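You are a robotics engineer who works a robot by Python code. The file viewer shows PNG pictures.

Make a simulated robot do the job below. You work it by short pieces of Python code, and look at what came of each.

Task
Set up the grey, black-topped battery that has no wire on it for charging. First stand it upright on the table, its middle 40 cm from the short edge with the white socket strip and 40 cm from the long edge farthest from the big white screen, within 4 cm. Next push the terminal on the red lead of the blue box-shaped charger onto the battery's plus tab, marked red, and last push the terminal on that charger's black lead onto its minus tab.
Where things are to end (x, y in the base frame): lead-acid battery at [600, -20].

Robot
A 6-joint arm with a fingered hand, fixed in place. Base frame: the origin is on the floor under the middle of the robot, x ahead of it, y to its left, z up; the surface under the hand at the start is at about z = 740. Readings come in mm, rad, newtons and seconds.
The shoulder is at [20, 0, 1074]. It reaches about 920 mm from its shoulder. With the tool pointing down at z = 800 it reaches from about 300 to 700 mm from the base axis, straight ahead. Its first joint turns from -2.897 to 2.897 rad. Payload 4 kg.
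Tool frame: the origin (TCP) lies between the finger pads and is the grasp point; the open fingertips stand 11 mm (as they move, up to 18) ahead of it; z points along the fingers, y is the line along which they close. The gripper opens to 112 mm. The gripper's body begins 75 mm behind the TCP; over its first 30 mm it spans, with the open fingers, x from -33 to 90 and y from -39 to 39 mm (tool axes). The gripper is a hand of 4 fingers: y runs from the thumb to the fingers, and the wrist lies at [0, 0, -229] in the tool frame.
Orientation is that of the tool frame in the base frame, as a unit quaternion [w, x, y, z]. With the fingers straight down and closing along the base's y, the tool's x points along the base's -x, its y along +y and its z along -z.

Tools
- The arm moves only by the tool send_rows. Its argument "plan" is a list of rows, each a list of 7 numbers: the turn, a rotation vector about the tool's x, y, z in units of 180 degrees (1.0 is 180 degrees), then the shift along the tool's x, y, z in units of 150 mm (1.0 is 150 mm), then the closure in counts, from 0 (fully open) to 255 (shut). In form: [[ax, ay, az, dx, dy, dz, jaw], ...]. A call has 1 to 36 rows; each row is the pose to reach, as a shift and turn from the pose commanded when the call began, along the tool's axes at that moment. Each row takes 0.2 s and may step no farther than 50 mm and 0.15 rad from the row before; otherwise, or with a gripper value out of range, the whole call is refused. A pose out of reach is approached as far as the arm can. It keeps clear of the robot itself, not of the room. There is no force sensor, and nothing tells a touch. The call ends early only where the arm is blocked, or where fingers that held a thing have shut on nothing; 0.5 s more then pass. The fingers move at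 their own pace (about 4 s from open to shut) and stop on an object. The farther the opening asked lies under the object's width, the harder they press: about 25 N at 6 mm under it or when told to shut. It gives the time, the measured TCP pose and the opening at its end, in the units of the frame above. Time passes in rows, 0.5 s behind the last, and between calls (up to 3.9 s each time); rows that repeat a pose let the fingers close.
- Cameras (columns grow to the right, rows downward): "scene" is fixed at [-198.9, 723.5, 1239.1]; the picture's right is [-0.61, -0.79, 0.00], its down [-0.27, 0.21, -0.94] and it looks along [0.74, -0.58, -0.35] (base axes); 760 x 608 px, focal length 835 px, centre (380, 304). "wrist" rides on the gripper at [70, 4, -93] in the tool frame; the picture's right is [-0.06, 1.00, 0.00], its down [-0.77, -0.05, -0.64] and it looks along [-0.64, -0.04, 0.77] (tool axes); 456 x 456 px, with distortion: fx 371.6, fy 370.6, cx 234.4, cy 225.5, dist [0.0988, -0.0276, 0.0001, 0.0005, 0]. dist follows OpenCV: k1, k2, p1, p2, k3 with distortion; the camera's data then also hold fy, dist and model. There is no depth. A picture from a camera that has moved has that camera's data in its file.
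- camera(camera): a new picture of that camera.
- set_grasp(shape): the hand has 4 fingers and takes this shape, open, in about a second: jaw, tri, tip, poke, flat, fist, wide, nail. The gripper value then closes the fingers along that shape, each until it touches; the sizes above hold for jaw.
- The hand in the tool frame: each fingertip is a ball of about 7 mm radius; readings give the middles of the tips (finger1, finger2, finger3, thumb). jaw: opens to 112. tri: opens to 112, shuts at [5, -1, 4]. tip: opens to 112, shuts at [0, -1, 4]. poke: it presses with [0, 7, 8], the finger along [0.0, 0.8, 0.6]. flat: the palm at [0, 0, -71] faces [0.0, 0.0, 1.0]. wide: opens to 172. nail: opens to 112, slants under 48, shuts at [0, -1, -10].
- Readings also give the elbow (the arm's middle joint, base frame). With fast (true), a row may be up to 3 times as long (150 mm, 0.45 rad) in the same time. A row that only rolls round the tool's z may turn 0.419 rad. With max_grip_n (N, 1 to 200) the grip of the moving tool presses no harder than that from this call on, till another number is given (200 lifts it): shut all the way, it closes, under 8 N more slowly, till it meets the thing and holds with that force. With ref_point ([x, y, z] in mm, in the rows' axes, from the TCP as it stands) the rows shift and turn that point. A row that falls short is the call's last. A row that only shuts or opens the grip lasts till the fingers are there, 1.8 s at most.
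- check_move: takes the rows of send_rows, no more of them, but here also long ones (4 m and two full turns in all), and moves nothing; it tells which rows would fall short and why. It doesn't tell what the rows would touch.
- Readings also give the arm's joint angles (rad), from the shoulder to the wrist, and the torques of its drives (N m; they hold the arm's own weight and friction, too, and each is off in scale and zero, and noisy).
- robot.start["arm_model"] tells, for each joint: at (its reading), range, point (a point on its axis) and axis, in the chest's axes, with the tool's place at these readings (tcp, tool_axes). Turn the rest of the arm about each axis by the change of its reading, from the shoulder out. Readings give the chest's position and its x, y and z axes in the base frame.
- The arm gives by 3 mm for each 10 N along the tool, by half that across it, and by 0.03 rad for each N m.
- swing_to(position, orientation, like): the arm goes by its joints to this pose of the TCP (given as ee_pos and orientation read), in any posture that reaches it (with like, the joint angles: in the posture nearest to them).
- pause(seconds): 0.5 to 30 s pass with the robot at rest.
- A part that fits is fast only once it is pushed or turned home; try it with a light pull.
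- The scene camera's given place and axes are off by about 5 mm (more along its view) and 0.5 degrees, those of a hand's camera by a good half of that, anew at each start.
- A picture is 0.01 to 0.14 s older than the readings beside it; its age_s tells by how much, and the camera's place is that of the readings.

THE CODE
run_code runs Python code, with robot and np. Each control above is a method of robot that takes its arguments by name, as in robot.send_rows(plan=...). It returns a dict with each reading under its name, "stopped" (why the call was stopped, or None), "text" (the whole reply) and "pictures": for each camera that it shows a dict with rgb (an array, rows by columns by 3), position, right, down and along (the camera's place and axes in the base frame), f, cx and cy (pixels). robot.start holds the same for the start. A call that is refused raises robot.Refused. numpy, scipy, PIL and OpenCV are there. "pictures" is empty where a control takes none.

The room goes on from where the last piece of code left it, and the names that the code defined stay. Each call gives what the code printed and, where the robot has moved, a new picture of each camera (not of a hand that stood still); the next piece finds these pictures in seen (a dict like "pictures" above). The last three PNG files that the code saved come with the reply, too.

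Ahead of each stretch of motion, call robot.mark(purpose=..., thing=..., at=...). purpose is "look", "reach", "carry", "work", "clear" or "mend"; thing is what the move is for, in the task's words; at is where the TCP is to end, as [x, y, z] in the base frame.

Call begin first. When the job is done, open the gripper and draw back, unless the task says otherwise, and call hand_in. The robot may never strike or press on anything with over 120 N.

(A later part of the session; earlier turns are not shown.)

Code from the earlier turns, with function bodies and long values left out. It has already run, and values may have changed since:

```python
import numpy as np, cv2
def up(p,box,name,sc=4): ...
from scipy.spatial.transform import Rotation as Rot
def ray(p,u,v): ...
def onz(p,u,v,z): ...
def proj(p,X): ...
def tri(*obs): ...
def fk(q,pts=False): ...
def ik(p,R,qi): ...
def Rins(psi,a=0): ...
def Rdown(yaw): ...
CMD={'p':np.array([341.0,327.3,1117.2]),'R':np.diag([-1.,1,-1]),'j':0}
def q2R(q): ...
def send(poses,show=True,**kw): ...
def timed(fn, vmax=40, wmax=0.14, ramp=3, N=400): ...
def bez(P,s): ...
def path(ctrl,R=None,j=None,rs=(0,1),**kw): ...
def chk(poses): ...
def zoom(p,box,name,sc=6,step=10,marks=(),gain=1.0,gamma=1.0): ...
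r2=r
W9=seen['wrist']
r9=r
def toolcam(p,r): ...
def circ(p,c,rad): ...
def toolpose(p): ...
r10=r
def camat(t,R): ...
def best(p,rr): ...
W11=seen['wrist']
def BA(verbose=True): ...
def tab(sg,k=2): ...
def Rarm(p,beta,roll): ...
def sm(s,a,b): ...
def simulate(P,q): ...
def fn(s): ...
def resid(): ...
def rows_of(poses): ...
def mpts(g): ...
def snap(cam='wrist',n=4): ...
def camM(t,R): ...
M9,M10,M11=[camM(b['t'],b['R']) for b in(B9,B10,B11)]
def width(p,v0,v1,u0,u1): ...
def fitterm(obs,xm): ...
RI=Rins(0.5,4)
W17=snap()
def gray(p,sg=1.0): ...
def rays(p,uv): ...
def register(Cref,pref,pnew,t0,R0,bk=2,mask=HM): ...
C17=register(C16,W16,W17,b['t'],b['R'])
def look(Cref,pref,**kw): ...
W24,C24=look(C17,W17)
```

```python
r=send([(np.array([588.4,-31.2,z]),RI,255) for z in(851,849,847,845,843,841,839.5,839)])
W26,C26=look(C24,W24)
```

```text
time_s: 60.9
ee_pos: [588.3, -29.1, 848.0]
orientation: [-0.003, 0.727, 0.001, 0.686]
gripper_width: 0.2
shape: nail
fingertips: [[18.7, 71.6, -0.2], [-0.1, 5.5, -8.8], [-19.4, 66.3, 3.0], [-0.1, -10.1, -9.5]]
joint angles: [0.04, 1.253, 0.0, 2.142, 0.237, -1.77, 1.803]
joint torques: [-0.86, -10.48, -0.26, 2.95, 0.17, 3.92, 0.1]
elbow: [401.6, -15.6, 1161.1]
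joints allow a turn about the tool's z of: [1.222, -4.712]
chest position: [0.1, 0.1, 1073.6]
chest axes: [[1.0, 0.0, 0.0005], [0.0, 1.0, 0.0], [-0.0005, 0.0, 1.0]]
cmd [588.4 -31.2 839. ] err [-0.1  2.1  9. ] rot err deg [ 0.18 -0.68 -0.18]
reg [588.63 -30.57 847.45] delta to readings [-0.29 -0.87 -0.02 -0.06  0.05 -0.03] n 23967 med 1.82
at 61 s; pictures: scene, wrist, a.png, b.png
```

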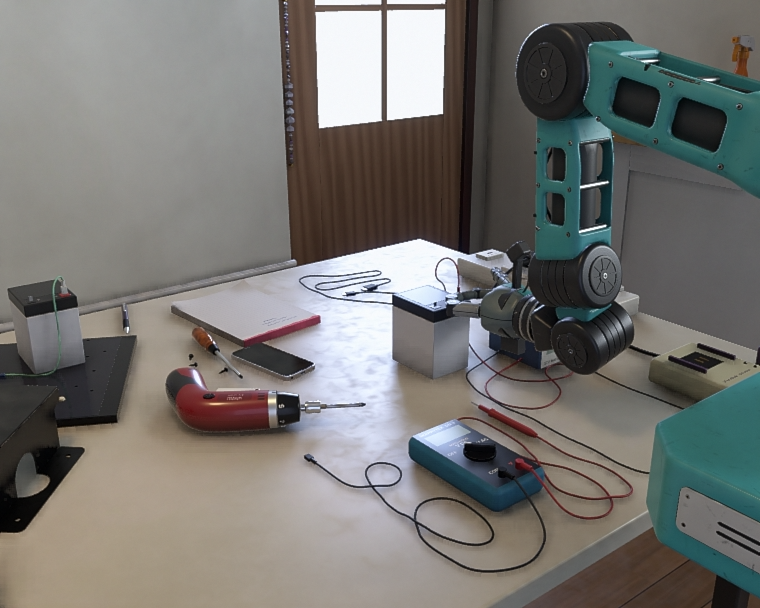

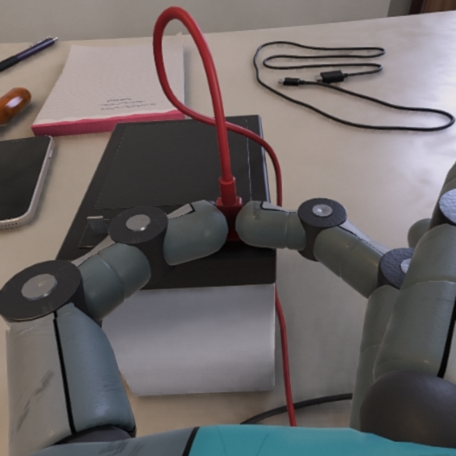

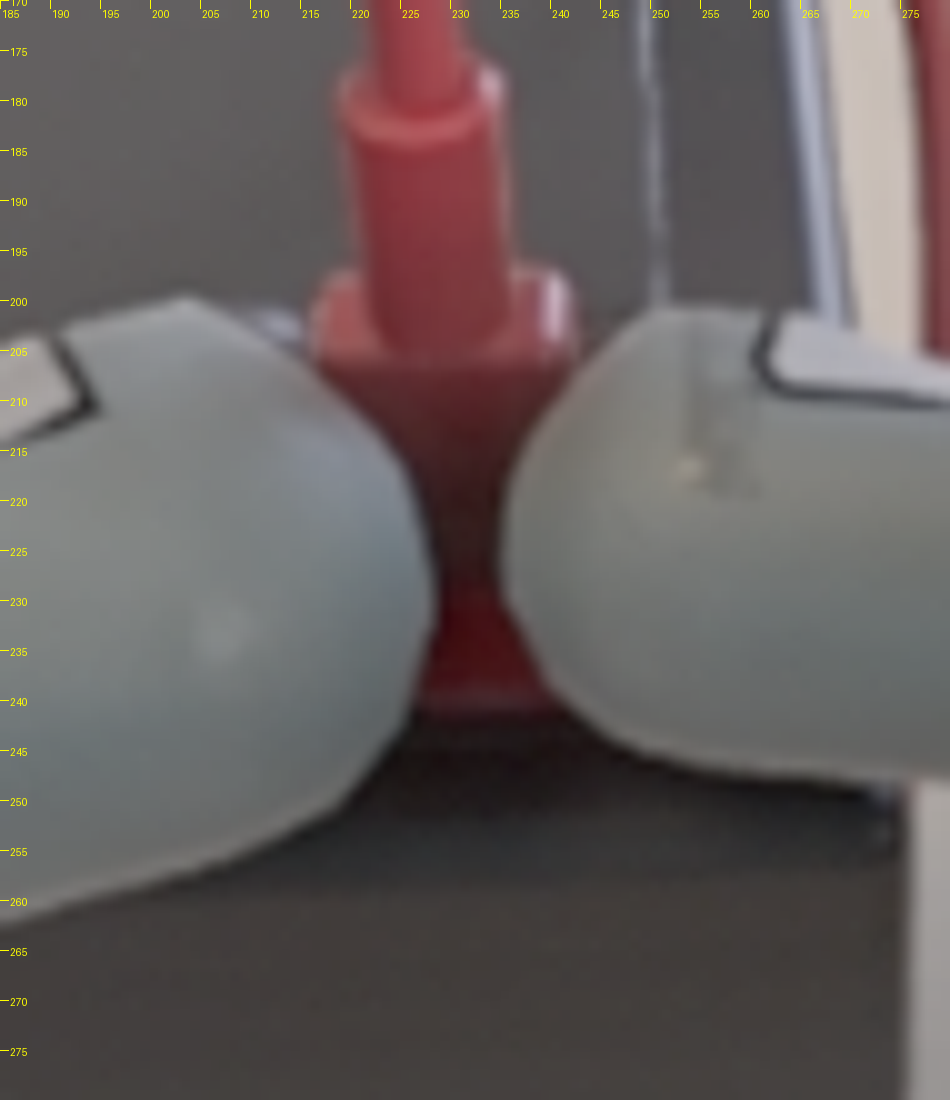

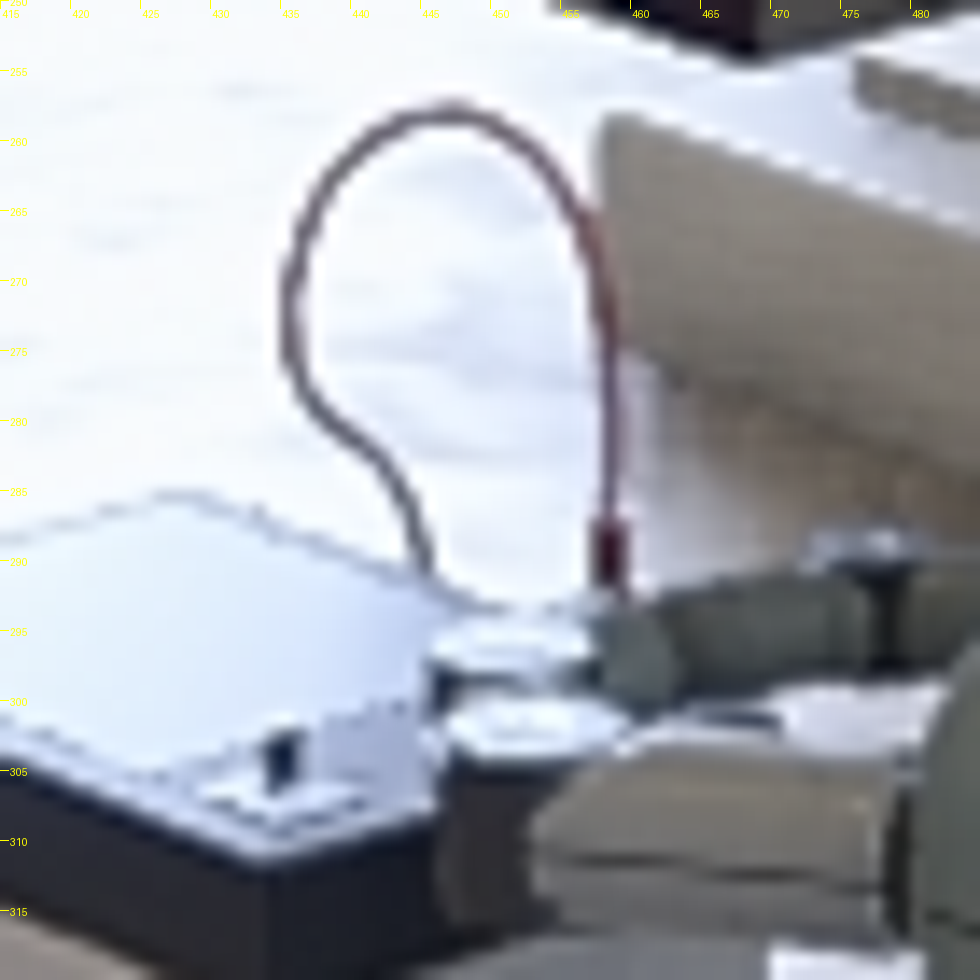

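```python
r=send([(np.array([588.4,y,z]),RI,255) for y,z in((-31.2,842),(-31.2,845.5),(-31.2,847.8),(-31.2,849.2))])
W27,C27=look(C24,W24)
```

```text
time_s: 61.9
ee_pos: [588.9, -31.5, 848.4]
orientation: [-0.002, 0.733, 0.001, 0.68]
gripper_width: 0.2
shape: nail
fingertips: [[18.7, 71.6, -0.2], [-0.1, 5.5, -8.8], [-19.4, 66.3, 3.0], [-0.1, -10.1, -9.5]]
joint angles: [0.04, 1.243, 0.0, 2.152, 0.243, -1.756, 1.808]
joint torques: [-1.35, -22.05, -0.41, -0.79, 0.1, -0.91, 0.13]
elbow: [398.8, -17.0, 1164.6]
joints allow a turn about the tool's z of: [1.222, -4.712]
chest position: [0.5, 0.1, 1073.6]
chest axes: [[1.0, 0.0, 0.0], [0.0, 1.0, 0.0], [0.0, 0.0, 1.0]]
cmd [588.4 -31.2 849.2] err [ 0.5 -0.3 -0.8] rot err deg [ 0.09  0.3  -0.26]
reg [588.37 -31.53 848.83] delta to readings [-0.29 -0.23  0.73 -0.07 -0.06 -0.05] n 24040 med 1.79
at 62 s; pictures: scene, wrist, a.png, b.png
```

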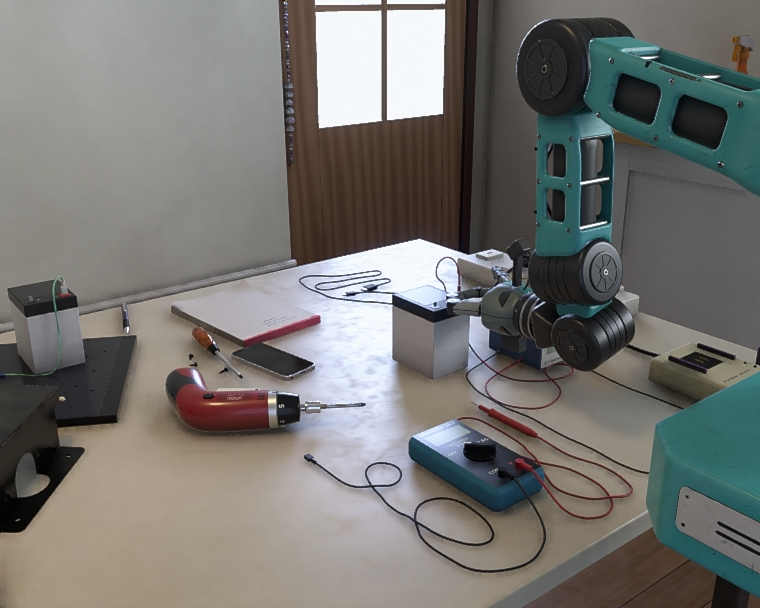

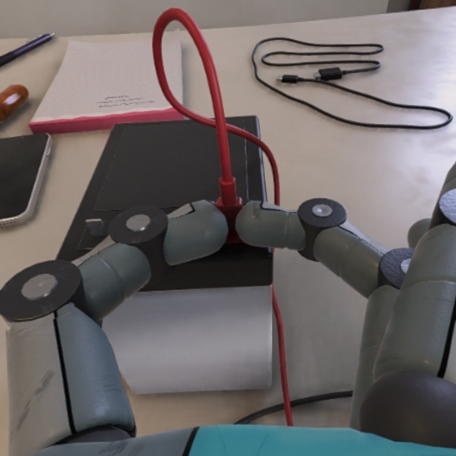

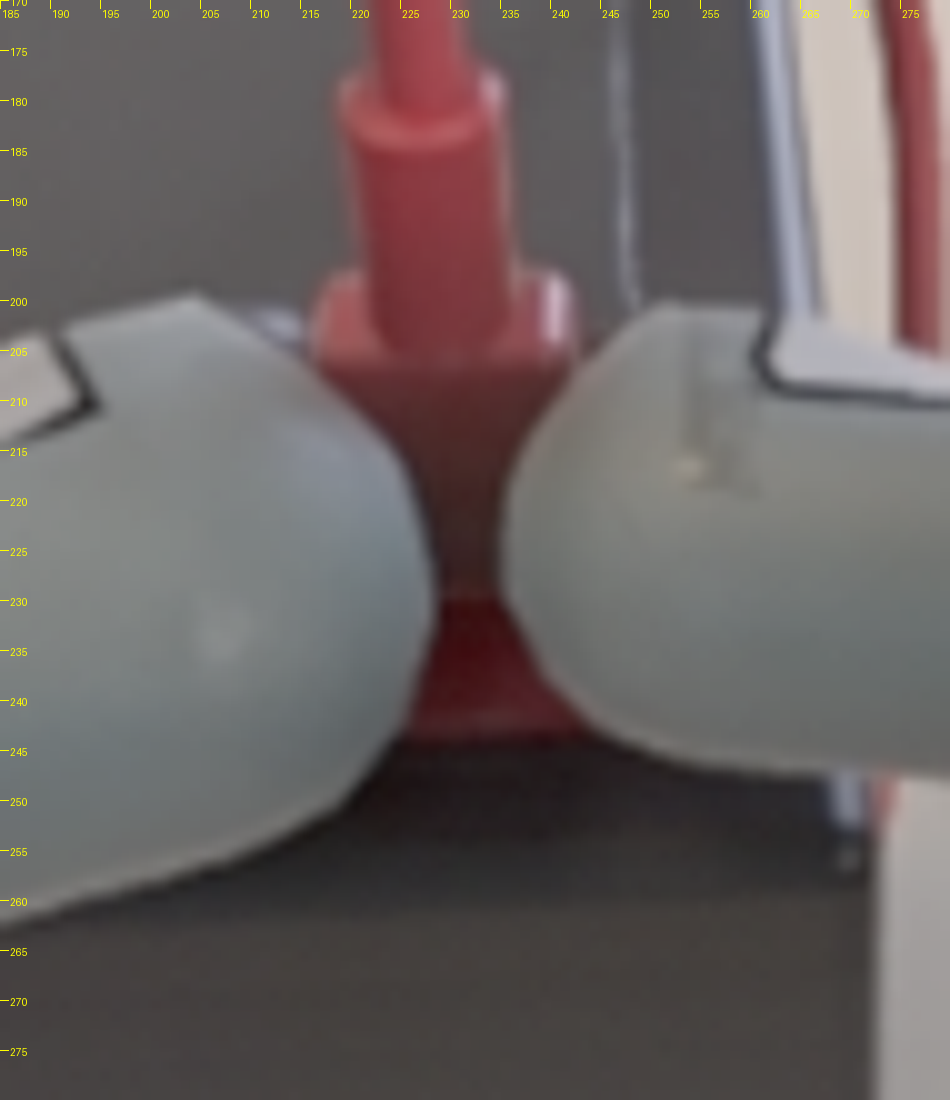

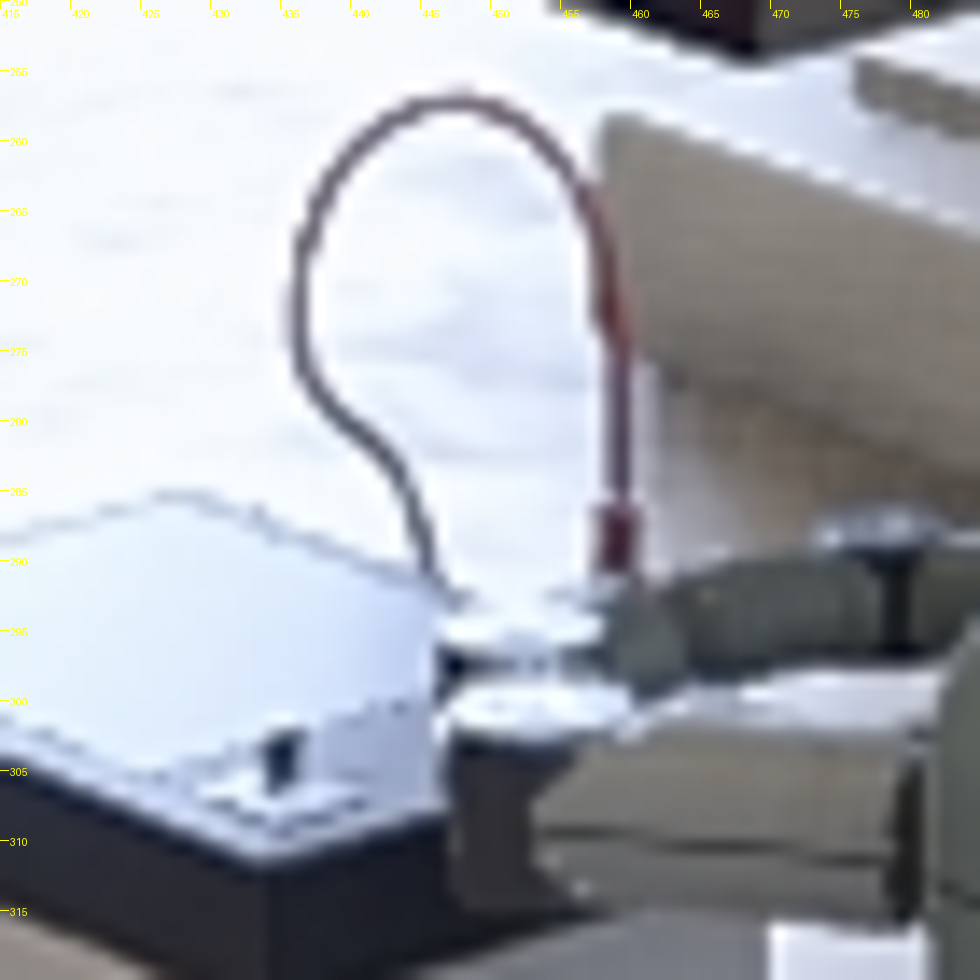

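```python
r=send([(np.array([588.4,-31.4,850.0]),RI,255)])
W28,C28=look(C27,W27)
```

```text
time_s: 62.1
ee_pos: [588.9, -31.5, 848.4]
orientation: [-0.001, 0.733, 0.001, 0.681]
gripper_width: 0.2
shape: nail
fingertips: [[18.7, 71.6, -0.2], [-0.1, 5.5, -8.8], [-19.4, 66.3, 3.0], [-0.1, -10.1, -9.5]]
joint angles: [0.04, 1.241, 0.0, 2.152, 0.243, -1.756, 1.806]
joint torques: [-1.88, -23.9, -0.47, -1.06, 0.05, -1.29, 0.1]
elbow: [398.8, -17.0, 1164.6]
joints allow a turn about the tool's z of: [1.222, -4.712]
chest position: [0.5, 0.0, 1073.6]
chest axes: [[1.0, 0.0, 0.0], [0.0, 1.0, 0.0001], [0.0, -0.0001, 1.0]]
cmd [588.4 -31.4 850. ] err [ 0.5 -0.1 -1.6] rot err deg [ 0.    0.21 -0.34]
reg [588.41 -31.5  848.85] delta to readings [-0.43 -0.21  0.34 -0.03 -0.   -0.03] n 25044 med 0.7
at 62 s; pictures: scene, wrist, a.png, b.png
```

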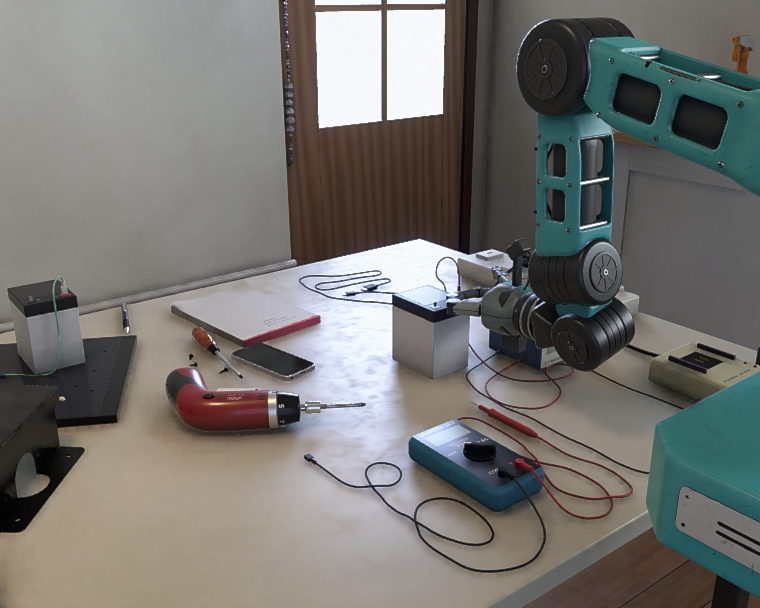

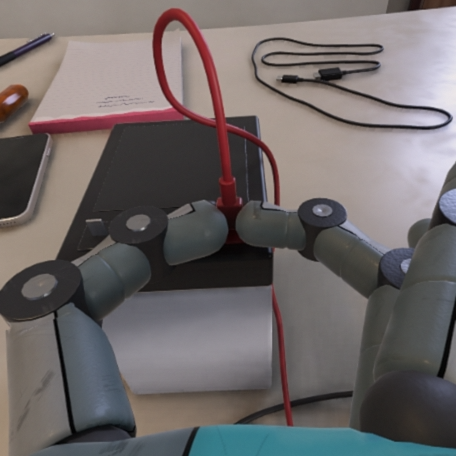

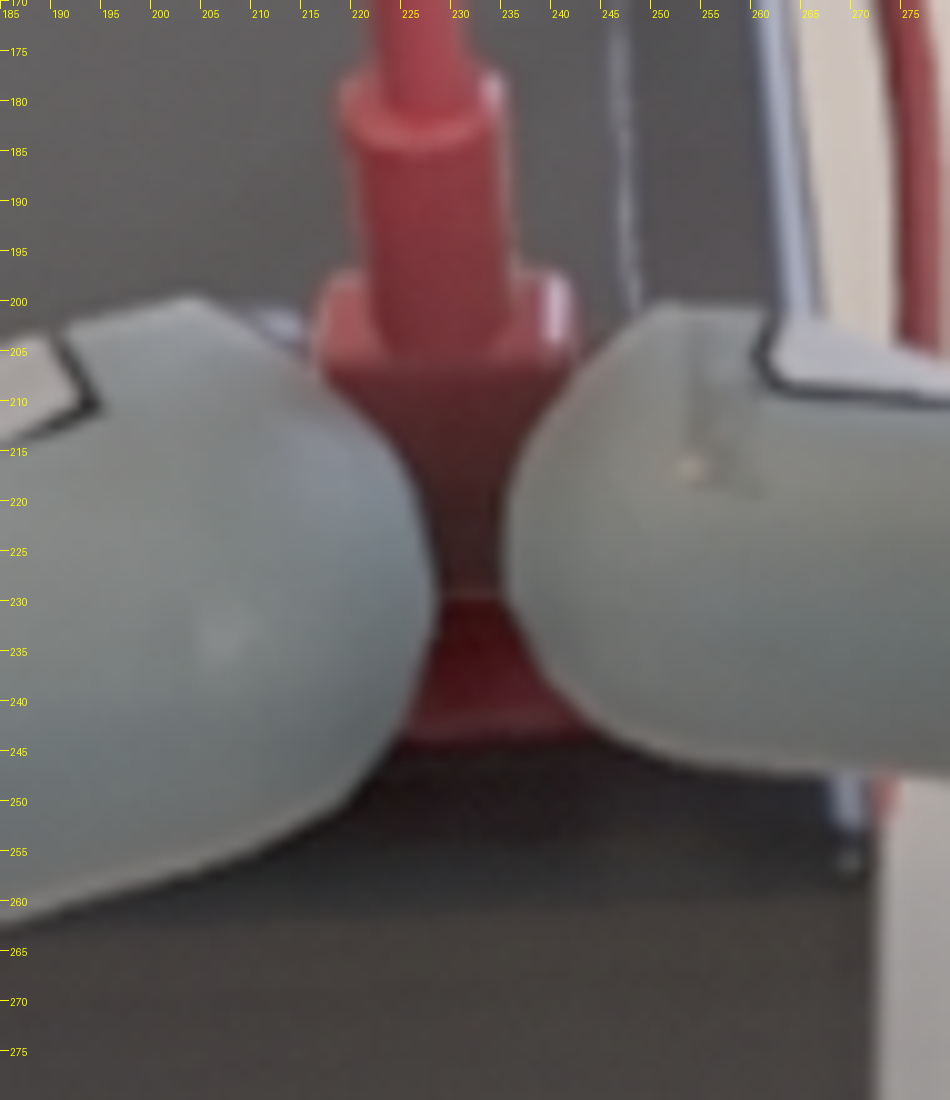

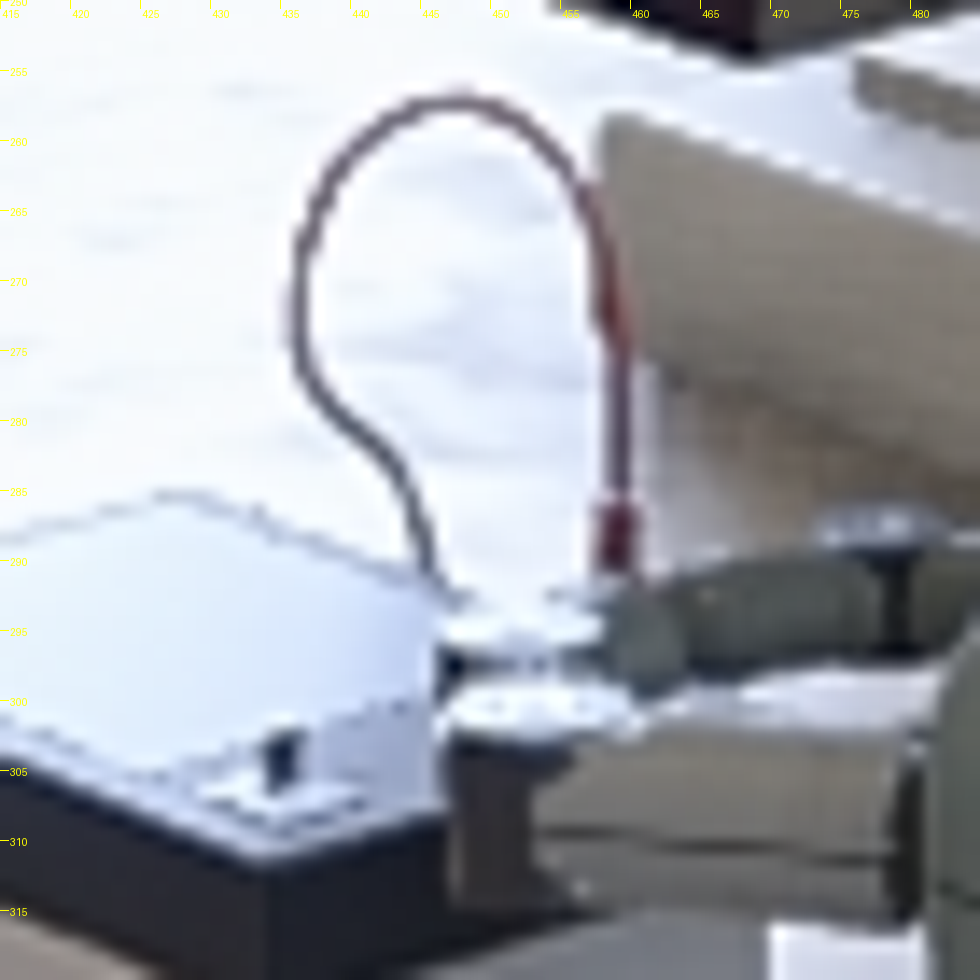

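```python
robot.mark(purpose='clear',thing="red lead's terminal on the plus tab",at=[570,-32,878])
p1=np.array([588.4,-31.7,848.6])
r=send([(p1,RI,255),(p1,RI,215)],show=False)
pe=np.array([570,-33,880.])
P=path([[574,-32,850],pe],Rarm(pe,86,180),vmax=10,wmax=.016,ramp=2,rs=(.2,1))
simulate(P,np.array(r['joint angles']))
r=send(P)
W29=snap();r29=r
zoom(W29,(100,150,320,330),'a.png',6,gamma=.7)
S29=snap('scene');zoom(S29,(380,230,640,430),'b.png',5,gamma=.8)
```

```text
[584. -32. 850.] [ 0.04  1.24  0.    2.17  0.25 -1.77  1.82] 0.0 wrist [356. -34. 866.] cam [496. -37. 926.]
[579. -32. 854.] [ 0.05  1.23  0.    2.19  0.2  -1.78  1.76] 0.0 wrist [351. -31. 869.] cam [492. -36. 930.]
[576. -32. 859.] [ 0.05  1.22  0.    2.21  0.14 -1.79  1.7 ] 0.0 wrist [348. -27. 875.] cam [488. -35. 935.]
[573. -33. 866.] [ 0.05  1.2   0.    2.23  0.08 -1.79  1.65] 0.0 wrist [345. -24. 882.] cam [485. -34. 942.]
[571. -33. 875.] [ 0.06  1.17  0.    2.26  0.03 -1.78  1.6 ] 0.0 wrist [343. -21. 891.] cam [483. -33. 952.]
[570. -33. 880.] [ 0.06  1.16  0.    2.27 -0.   -1.78  1.57] 0.0 wrist [342. -19. 896.] cam [483. -32. 956.]
time_s: 65.5
ee_pos: [569.0, -31.1, 880.6]
orientation: [0.02, 0.732, -0.022, 0.68]
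gripper_width: 18.8
shape: nail
fingertips: [[19.2, 85.5, -10.8], [-0.4, 16.4, -10.2], [-19.6, 86.1, -10.1], [0.1, -16.4, -10.8]]
joint angles: [0.059, 1.157, 0.0, 2.269, -0.003, -1.78, 1.569]
joint torques: [0.51, -21.03, -0.22, -0.02, 0.06, -0.71, 0.17]
elbow: [392.6, -22.5, 1198.3]
joints allow a turn about the tool's z of: [1.396, -4.538]
chest position: [0.5, 0.1, 1073.6]
chest axes: [[1.0, 0.0, 0.0], [0.0, 1.0, 0.0], [0.0, 0.0, 1.0]]
cmd [570. -33. 880.] err [-1.   1.9  0.6] rot err deg [0.05 0.22 0.02]
at 66 s; pictures: scene, wrist, a.png, b.png
```

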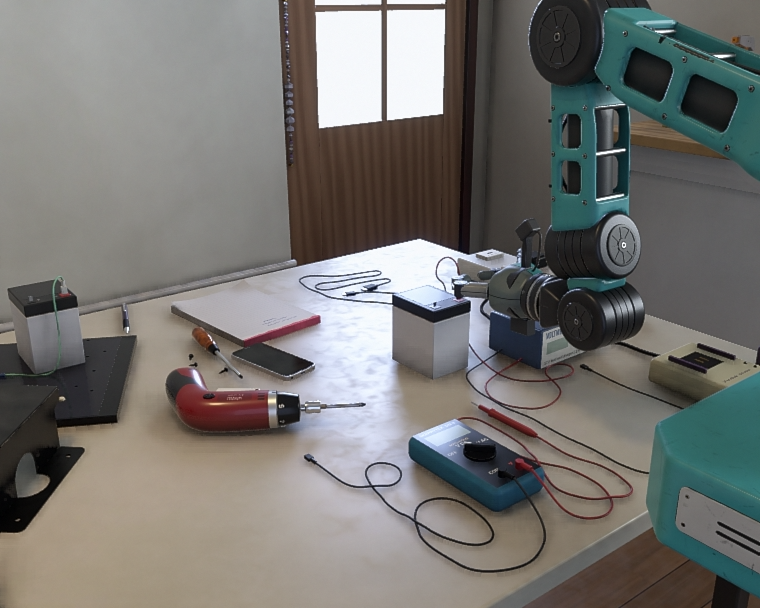

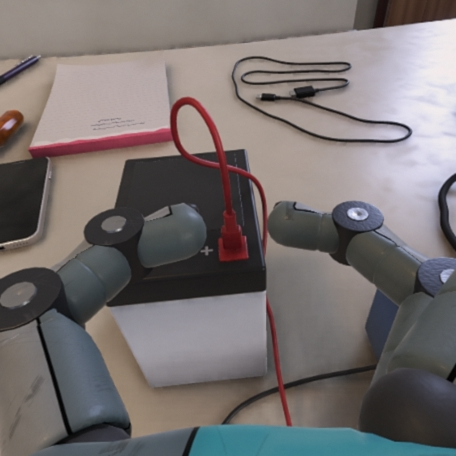

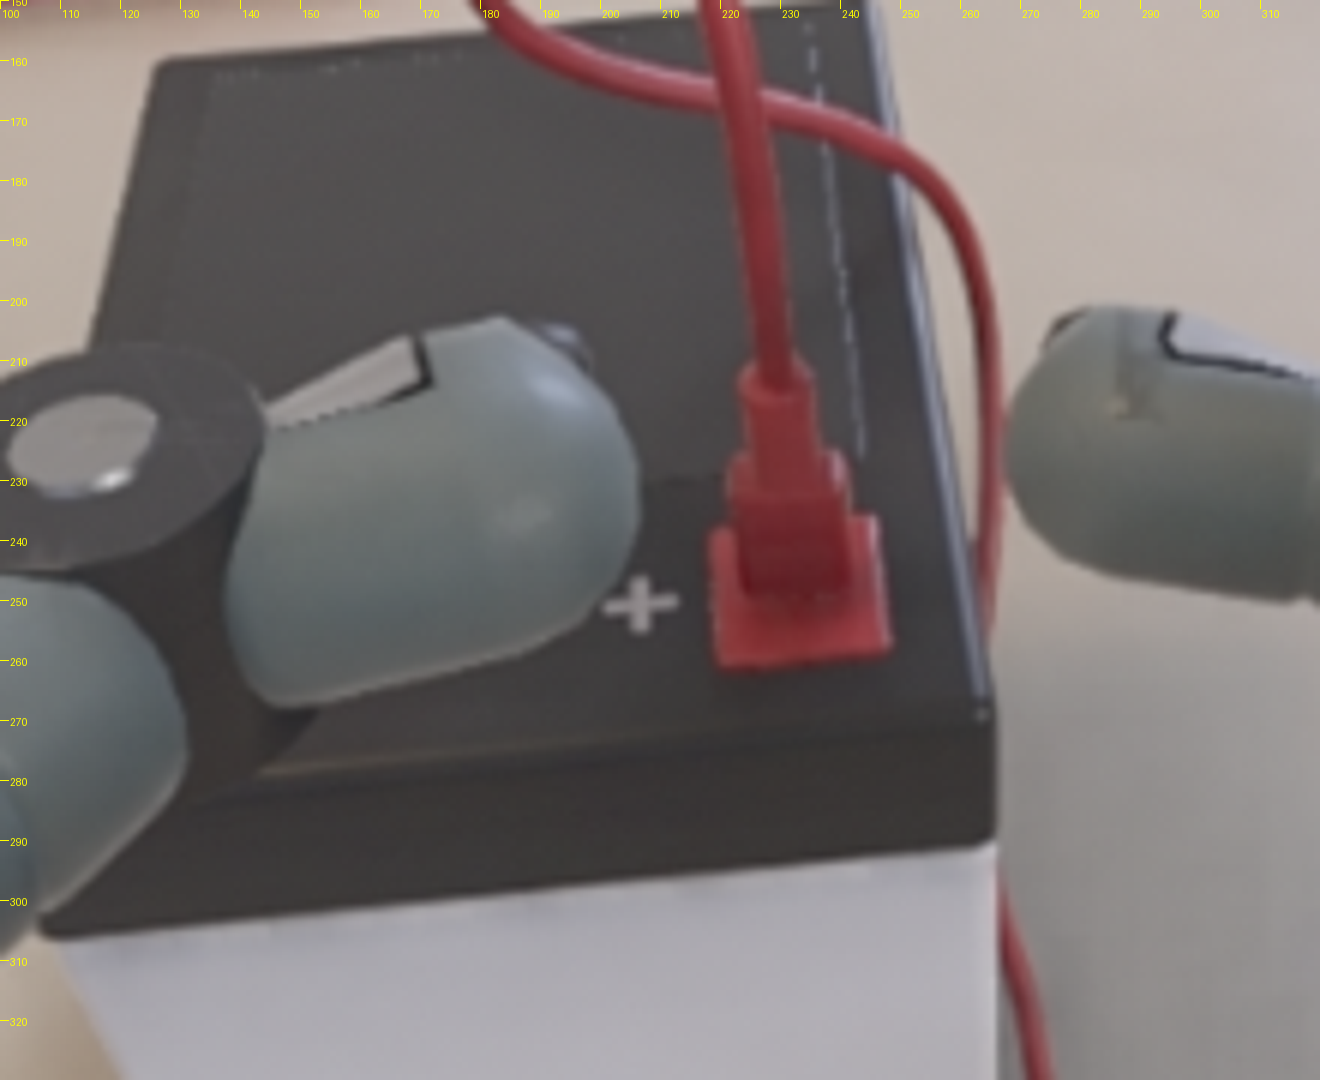

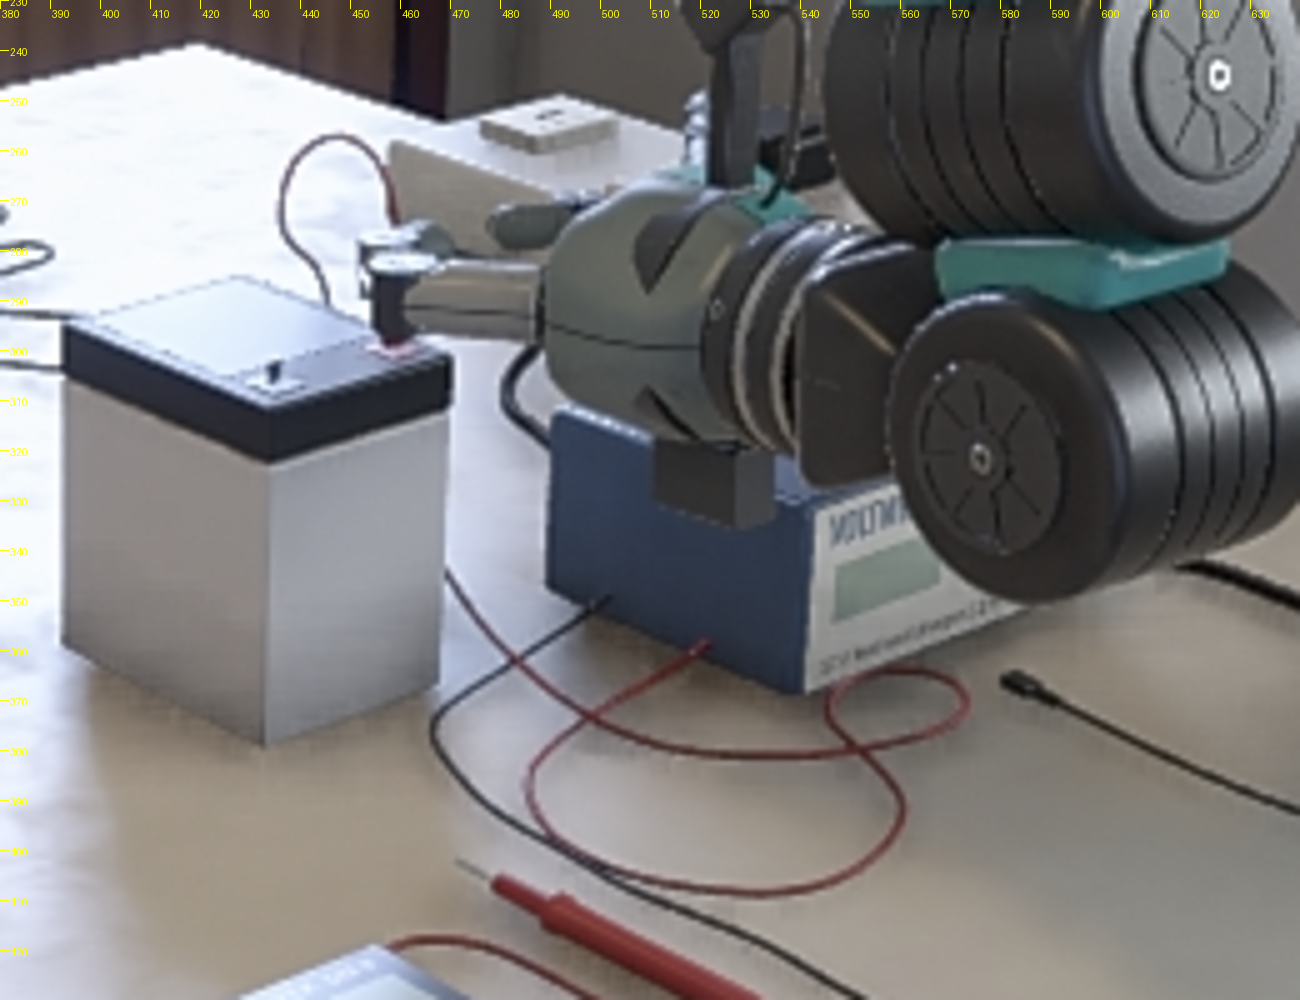

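```python
def scn(S,du=1.45,dv=2.4):
    q=dict(S);q['cx']=S['cx']-du;q['cy']=S['cy']-dv;return q
SC=scn(S29)
T29=toolcam(SC,r29);T10=toolcam(SC,r10);T9=toolcam(SC,r9);T2=toolcam(SC,r2)
def ony(p,u,v,y):
    o,d=ray(p,u,v);return o+d*(y-o[1])/d[1]
print('box',ony(T29,510.6,330,-7),ony(T29,527,335.6,-7),ony(T29,534.6,333.5,7),ony(T10,571.3,304.5,7),ony(T9,573,260.5,7),ony(T2,96,427,-7),ony(T2,107,430,7))
print('charger top corner',tri((M9,321,307),(SC,440+412/4,240+370/4)),'bottom',onz(M11,326,358,740.5),onz(M11,106,365,740.5))
print('switch',[onz(SC,440+u/4,240+v/4,z) for u,v,z in((592,405,760),(630,350,780))])
for x in((573.5,370),(566,363.5),(548,367),(545.5,372),(551,379.5),(560,392)): print(onz(SC,*x,742),onz(SC,*x,750))
print('black',onz(M11,176,326.5,744.5),onz(M9,193.5,198,744.5),onz(M9,189,167,742.7),onz(M9,191.8,182.7,744.7))
zoom(W11,(150,275,200,335),'a.png',14,step=5,gamma=.6)
zoom(W9,(170,155,220,210),'b.png',14,step=5,gamma=.6)
```

```text
box [-54.02  -7.   -87.03] [ -53.78   -7.   -116.77] [ -54.43    7.   -115.9 ] [-52.33   7.   -87.88] [-54.81   7.   -87.44] [-53.67  -7.   -87.91] [-56.07   7.   -89.5 ]
charger top corner (array([ 499.93, -106.87,  800.82]), [0.4, 0.4]) bottom [ 507.52 -105.1   740.5 ] [ 505.84 -203.72  740.5 ]
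switch [array([ 501.03, -210.01,  760.  ]), array([ 496.29, -222.94,  780.  ])]
[ 473.51 -146.74  742.  ] [ 462.69 -132.73  750.  ]
[ 494.4 -155.5  742. ] [ 483.25 -141.35  750.  ]
[ 502.21 -126.16  742.  ] [ 490.93 -112.48  750.  ]
[ 493.21 -110.73  742.  ] [482.08 -97.31 750.  ]
[472.38 -98.33 742.  ] [461.57 -85.1  750.  ]
[439.52 -78.52 742.  ] [429.25 -65.61 750.  ]
black [ 474.15 -166.75  744.5 ] [ 474.48 -167.9   744.5 ] [ 455.95 -167.85  742.7 ] [ 464.36 -167.41  744.7 ]
at 66 s; pictures: a.png, b.png
```

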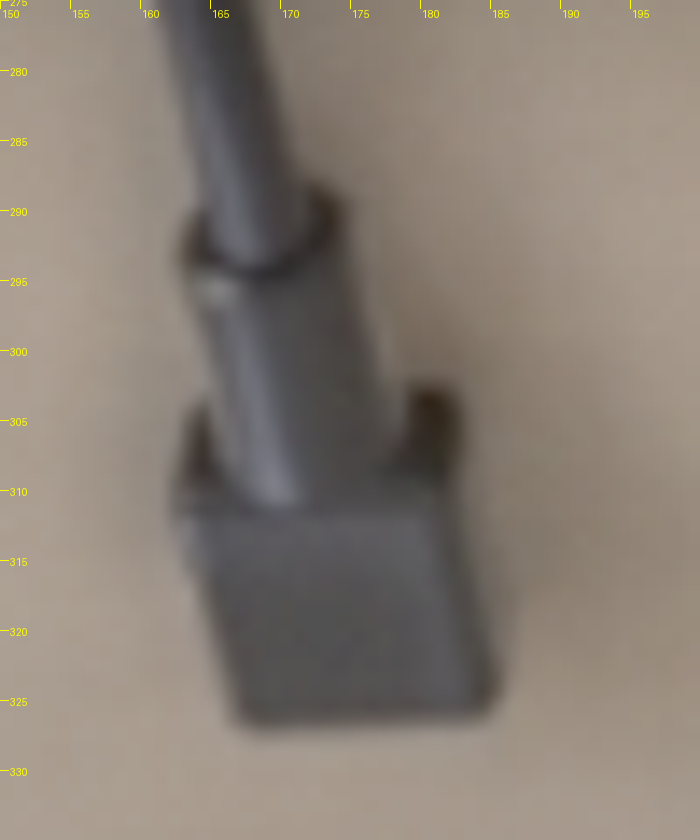

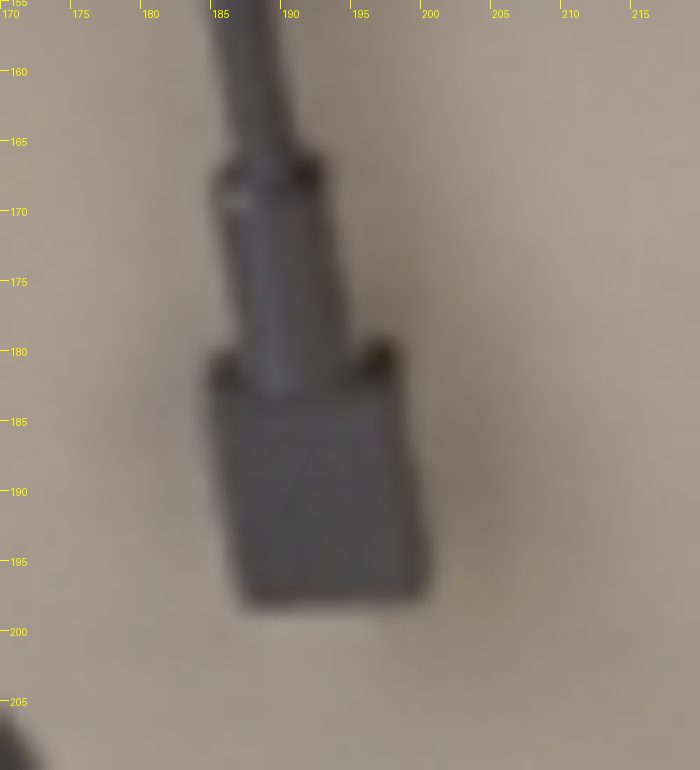

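```python
pa=CMD['p'].copy();pb=np.array([463,-166.3,800.]);roll1=np.degrees(np.arctan2(pb[1],pb[0]-20))
RX=lambda d:Rot.from_euler('x',d,degrees=True).as_matrix()
def fn(s):
    p=bez([pa,[500,-70,900],pb+[-15,5,95],pb],s)
    return p,RX(2*sm(s,.6,1))@Rarm(p,86*(1-sm(s,0,.72)),180+(roll1-180)*sm(s,.1,.88)),215
P=timed(fn,vmax=25,wmax=.142);print(len(P))
simulate(P[::2],np.array(r['joint angles']));chk(P)
HP=np.array([[19,85,-9],[-19,85,-9],[0,-17,-10],[0,-58,-45],[-54,0,-87],[-54,0,-117],[-33,39,-72],[-33,-39,-72],[90,0,-85],[0,16,-10]])
def boxd(X,lo,hi): return np.linalg.norm(np.maximum(0,np.maximum(np.array(lo)-X,X-np.array(hi))),axis=1).min()
def clear(P):
    print('charger',[round(boxd(p+HP@R.T,[500,-240,740],[605,-106,801])) for p,R,j in P])
    print('red term',[round(boxd(p+HP@R.T,[584,-48,740],[640,-5,915])) for p,R,j in P])
clear(P)
robot.mark(purpose='reach',thing='terminal on the black lead of the blue charger',at=[466,-166,737])
r=send(P)
W30=snap();r30=r
zoom(W30,(130,40,456,300),'a.png',4,gamma=.7,step=20)
```

```text
31
[563. -37. 882.] [ 0.07  1.15  0.    2.29 -0.   -1.79  1.57] 0.0 wrist [336. -21. 900.] cam [476. -35. 959.]
[537. -55. 888.] [ 0.11  1.01  0.    2.42 -0.   -1.59  1.5 ] 0.0 wrist [318. -32. 948.] cam [467. -47. 980.]
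[524. -67. 889.] [ 0.13  0.88  0.    2.45  0.01 -1.31  1.29] 0.0 wrist [320. -40. 989.] cam [473. -44. 991.]
[515. -76. 890.] [ 0.15  0.78  0.    2.44  0.   -1.05  1.05] 0.0 wrist [ 329.  -47. 1020.] cam [480. -39. 994.]
[507. -84. 889.] [ 0.17  0.71  0.    2.4   0.   -0.79  0.79] 0.0 wrist [ 342.  -55. 1045.] cam [484. -33. 991.]
[501. -91. 888.] [ 0.19  0.66  0.    2.35  0.   -0.55  0.54] 0.0 wrist [ 358.  -64. 1065.] cam [484. -29. 985.]
[495. -98. 887.] [ 0.2   0.63  0.    2.28  0.   -0.33  0.28] 0.0 wrist [ 376.  -74. 1081.] cam [479. -27. 978.]
[ 489. -105.  885.] [ 0.22  0.62  0.    2.21  0.   -0.13  0.01] 0.0 wrist [ 394.  -84. 1092.] cam [471. -29. 971.]
[ 484. -112.  883.] [ 0.24  0.63  0.    2.14  0.    0.05 -0.26] 0.0 wrist [ 413.  -95. 1099.] cam [459. -35. 966.]
[ 480. -119.  880.] [ 0.25  0.65  0.    2.06  0.    0.2  -0.54] 0.0 wrist [ 430. -106. 1103.] cam [445. -45. 963.]
[ 475. -126.  876.] [ 0.27  0.67  0.    2.    0.    0.34 -0.82] 0.0 wrist [ 446. -118. 1103.] cam [431. -60. 961.]
[ 471. -133.  871.] [ 0.29  0.7   0.    1.94 -0.    0.44 -1.1 ] 0.0 wrist [ 458. -129. 1100.] cam [418. -80. 960.]
[ 467. -141.  865.] [ 0.31  0.73  0.    1.9  -0.    0.5  -1.4 ] 0.0 wrist [ 465. -141. 1093.] cam [ 406. -105.  957.]
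[ 463. -149.  854.] [ 0.33  0.76  0.    1.89 -0.01  0.5  -1.7 ] 0.0 wrist [ 463. -152. 1083.] cam [ 395. -132.  947.]
[ 461. -163.  824.] [ 0.37  0.82  0.    1.88 -0.03  0.45 -1.94] 0.0 wrist [ 460. -170. 1053.] cam [ 390. -162.  917.]
[ 463. -166.  800.] [ 0.38  0.88  0.    1.86 -0.04  0.41 -1.94] 0.0 wrist [ 463. -174. 1029.] cam [ 393. -165.  892.]
31 every row is in reach
fingertips at the last pose, as now bent (base frame): [[444.0, -81.0, 813.0], [463.0, -151.0, 811.0], [482.0, -81.0, 813.0], [463.0, -184.0, 811.0]]
charger [63, 67, 76, 87, 97, 101, 99, 96, 94, 92, 91, 91, 90, 91, 91, 92, 93, 94, 92, 90, 88, 85, 83, 81, 78, 75, 72, 66, 49, 37, 32]
red term [30, 43, 55, 63, 69, 75, 81, 87, 91, 94, 92, 85, 77, 69, 60, 53, 47, 43, 42, 45, 51, 54, 55, 59, 66, 76, 88, 101, 109, 108, 107]
time_s: 72.1
ee_pos: [462.6, -167.5, 800.6]
orientation: [-0.002, 0.0, 1.0, 0.016]
gripper_width: 18.8
shape: nail
fingertips: [[19.2, 85.5, -10.8], [-0.4, 16.4, -10.2], [-19.6, 86.1, -10.1], [0.1, -16.4, -10.8]]
joint angles: [0.38, 0.883, 0.0, 1.857, -0.031, 0.417, -1.939]
joint torques: [-0.04, -21.85, -0.47, -3.28, 0.03, -0.04, 0.25]
elbow: [318.6, -120.2, 1291.7]
joints allow a turn about the tool's z of: [4.887, -1.047]
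chest position: [0.5, 0.1, 1073.6]
chest axes: [[1.0, 0.0, 0.0], [0.0, 1.0, 0.0], [0.0, 0.0, 1.0]]
cmd [ 463.  -166.3  800. ] err [-0.4 -1.2  0.6] rot err deg [-0.17  0.23  0.  ]
at 72 s; pictures: scene, wrist, a.png
```

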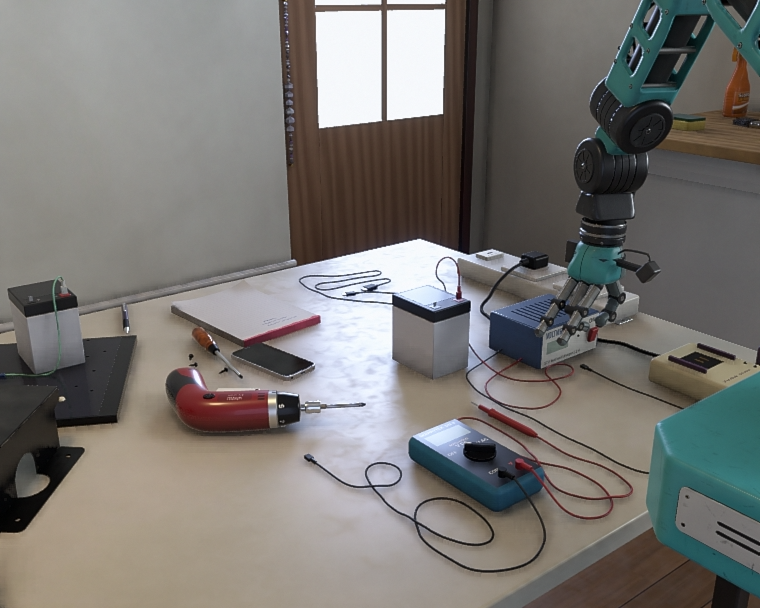

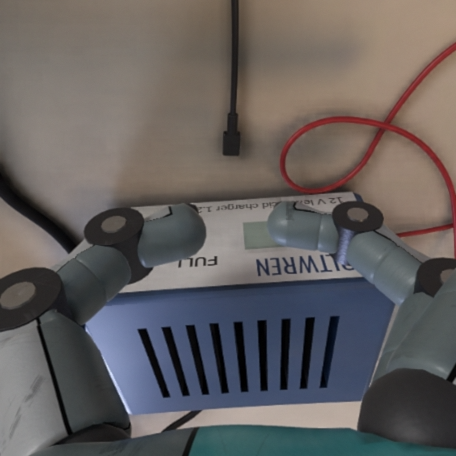

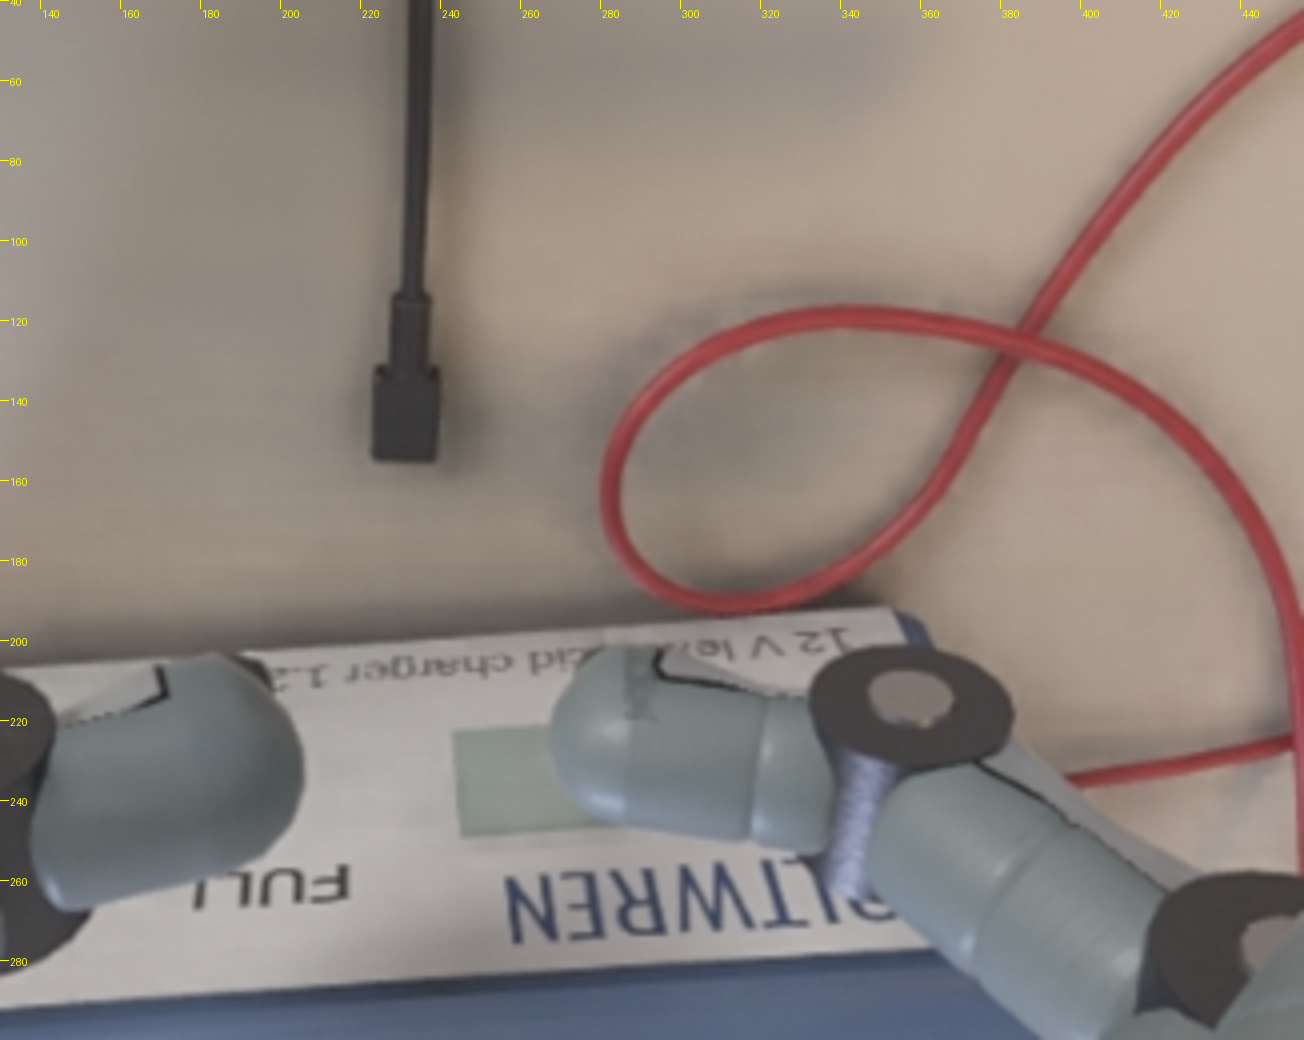

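```python
b=best(W30,r30);M30=camM(b['t'],b['R']);print(b['t'])
S30=snap('scene');SC=scn(S30)
pts={'mouthL':(222.8,155.3),'mouthR':(239.3,155.6),'shL':(222.9,134.3),'shR':(240,134.3)}
for k,x in pts.items(): print(k,onz(M30,*x,744.6))
print('neck',onz(M30,232.8,114,742.7),'wire',onz(M30,235,50,741.8))
wl=[(282.5,163),(288,143),(300,130),(320,121.5),(345,119),(383,126),(420,142),(445,172),(312,191),(350,175)]
sl=np.array([(545.5,372),(548,367),(555,364),(563,363.3),(570,365.5),(573.5,370),(570,374.5),(560,378),(551,379.5),(535,381),(520,380),(505,376)])
sld=np.concatenate([np.linspace(a,c,10) for a,c in zip(sl,sl[1:])])
for w in wl:
    c=[tri((M30,*w),(SC,*x)) for x in sld];c=[x for x in c if 738<x[0][2]<765];c.sort(key=lambda x:x[1][0]);print(w,c[0] if c else None)
zoom(W30,(205,100,255,165),'a.png',14,step=5,gamma=.6)
zoom(S30,(420,240,640,420),'b.png',6,gamma=.8)
```

```text
[ 461.93 -166.62  800.34]
mouthL [ 474.78 -171.42  744.6 ]
mouthR [ 475.56 -163.97  744.6 ]
shL [ 464.59 -170.49  744.6 ]
shR [ 465.2  -163.08  744.6 ]
neck [ 456.68 -165.58  742.7 ] wire [ 432.29 -163.06  741.8 ]
(282.5, 163) (array([ 479.68, -144.57,  747.51]), [0.2, 0.2])
(288, 143) (array([ 470.81, -142.16,  745.14]), [0.1, 0.1])
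(300, 130) (array([ 465.11, -137.15,  747.23]), [0.9, 0.9])
(320, 121.5) (array([ 459.89, -130.09,  751.32]), [0.7, 0.7])
(345, 119) (array([ 456.22, -122.29,  756.97]), [0.1, 0.1])
(383, 126) (array([ 466.87, -101.71,  744.49]), [0.2, 0.2])
(420, 142) (array([477.62, -82.85, 742.87]), [0.3, 0.3])
(445, 172) (array([494.63, -66.98, 742.08]), [0.4, 0.4])
(312, 191) (array([ 498.14, -129.51,  745.02]), [0.1, 0.1])
(350, 175) (array([ 483.35, -116.13,  755.74]), [0.1, 0.1])
at 72 s; pictures: a.png, b.png
```

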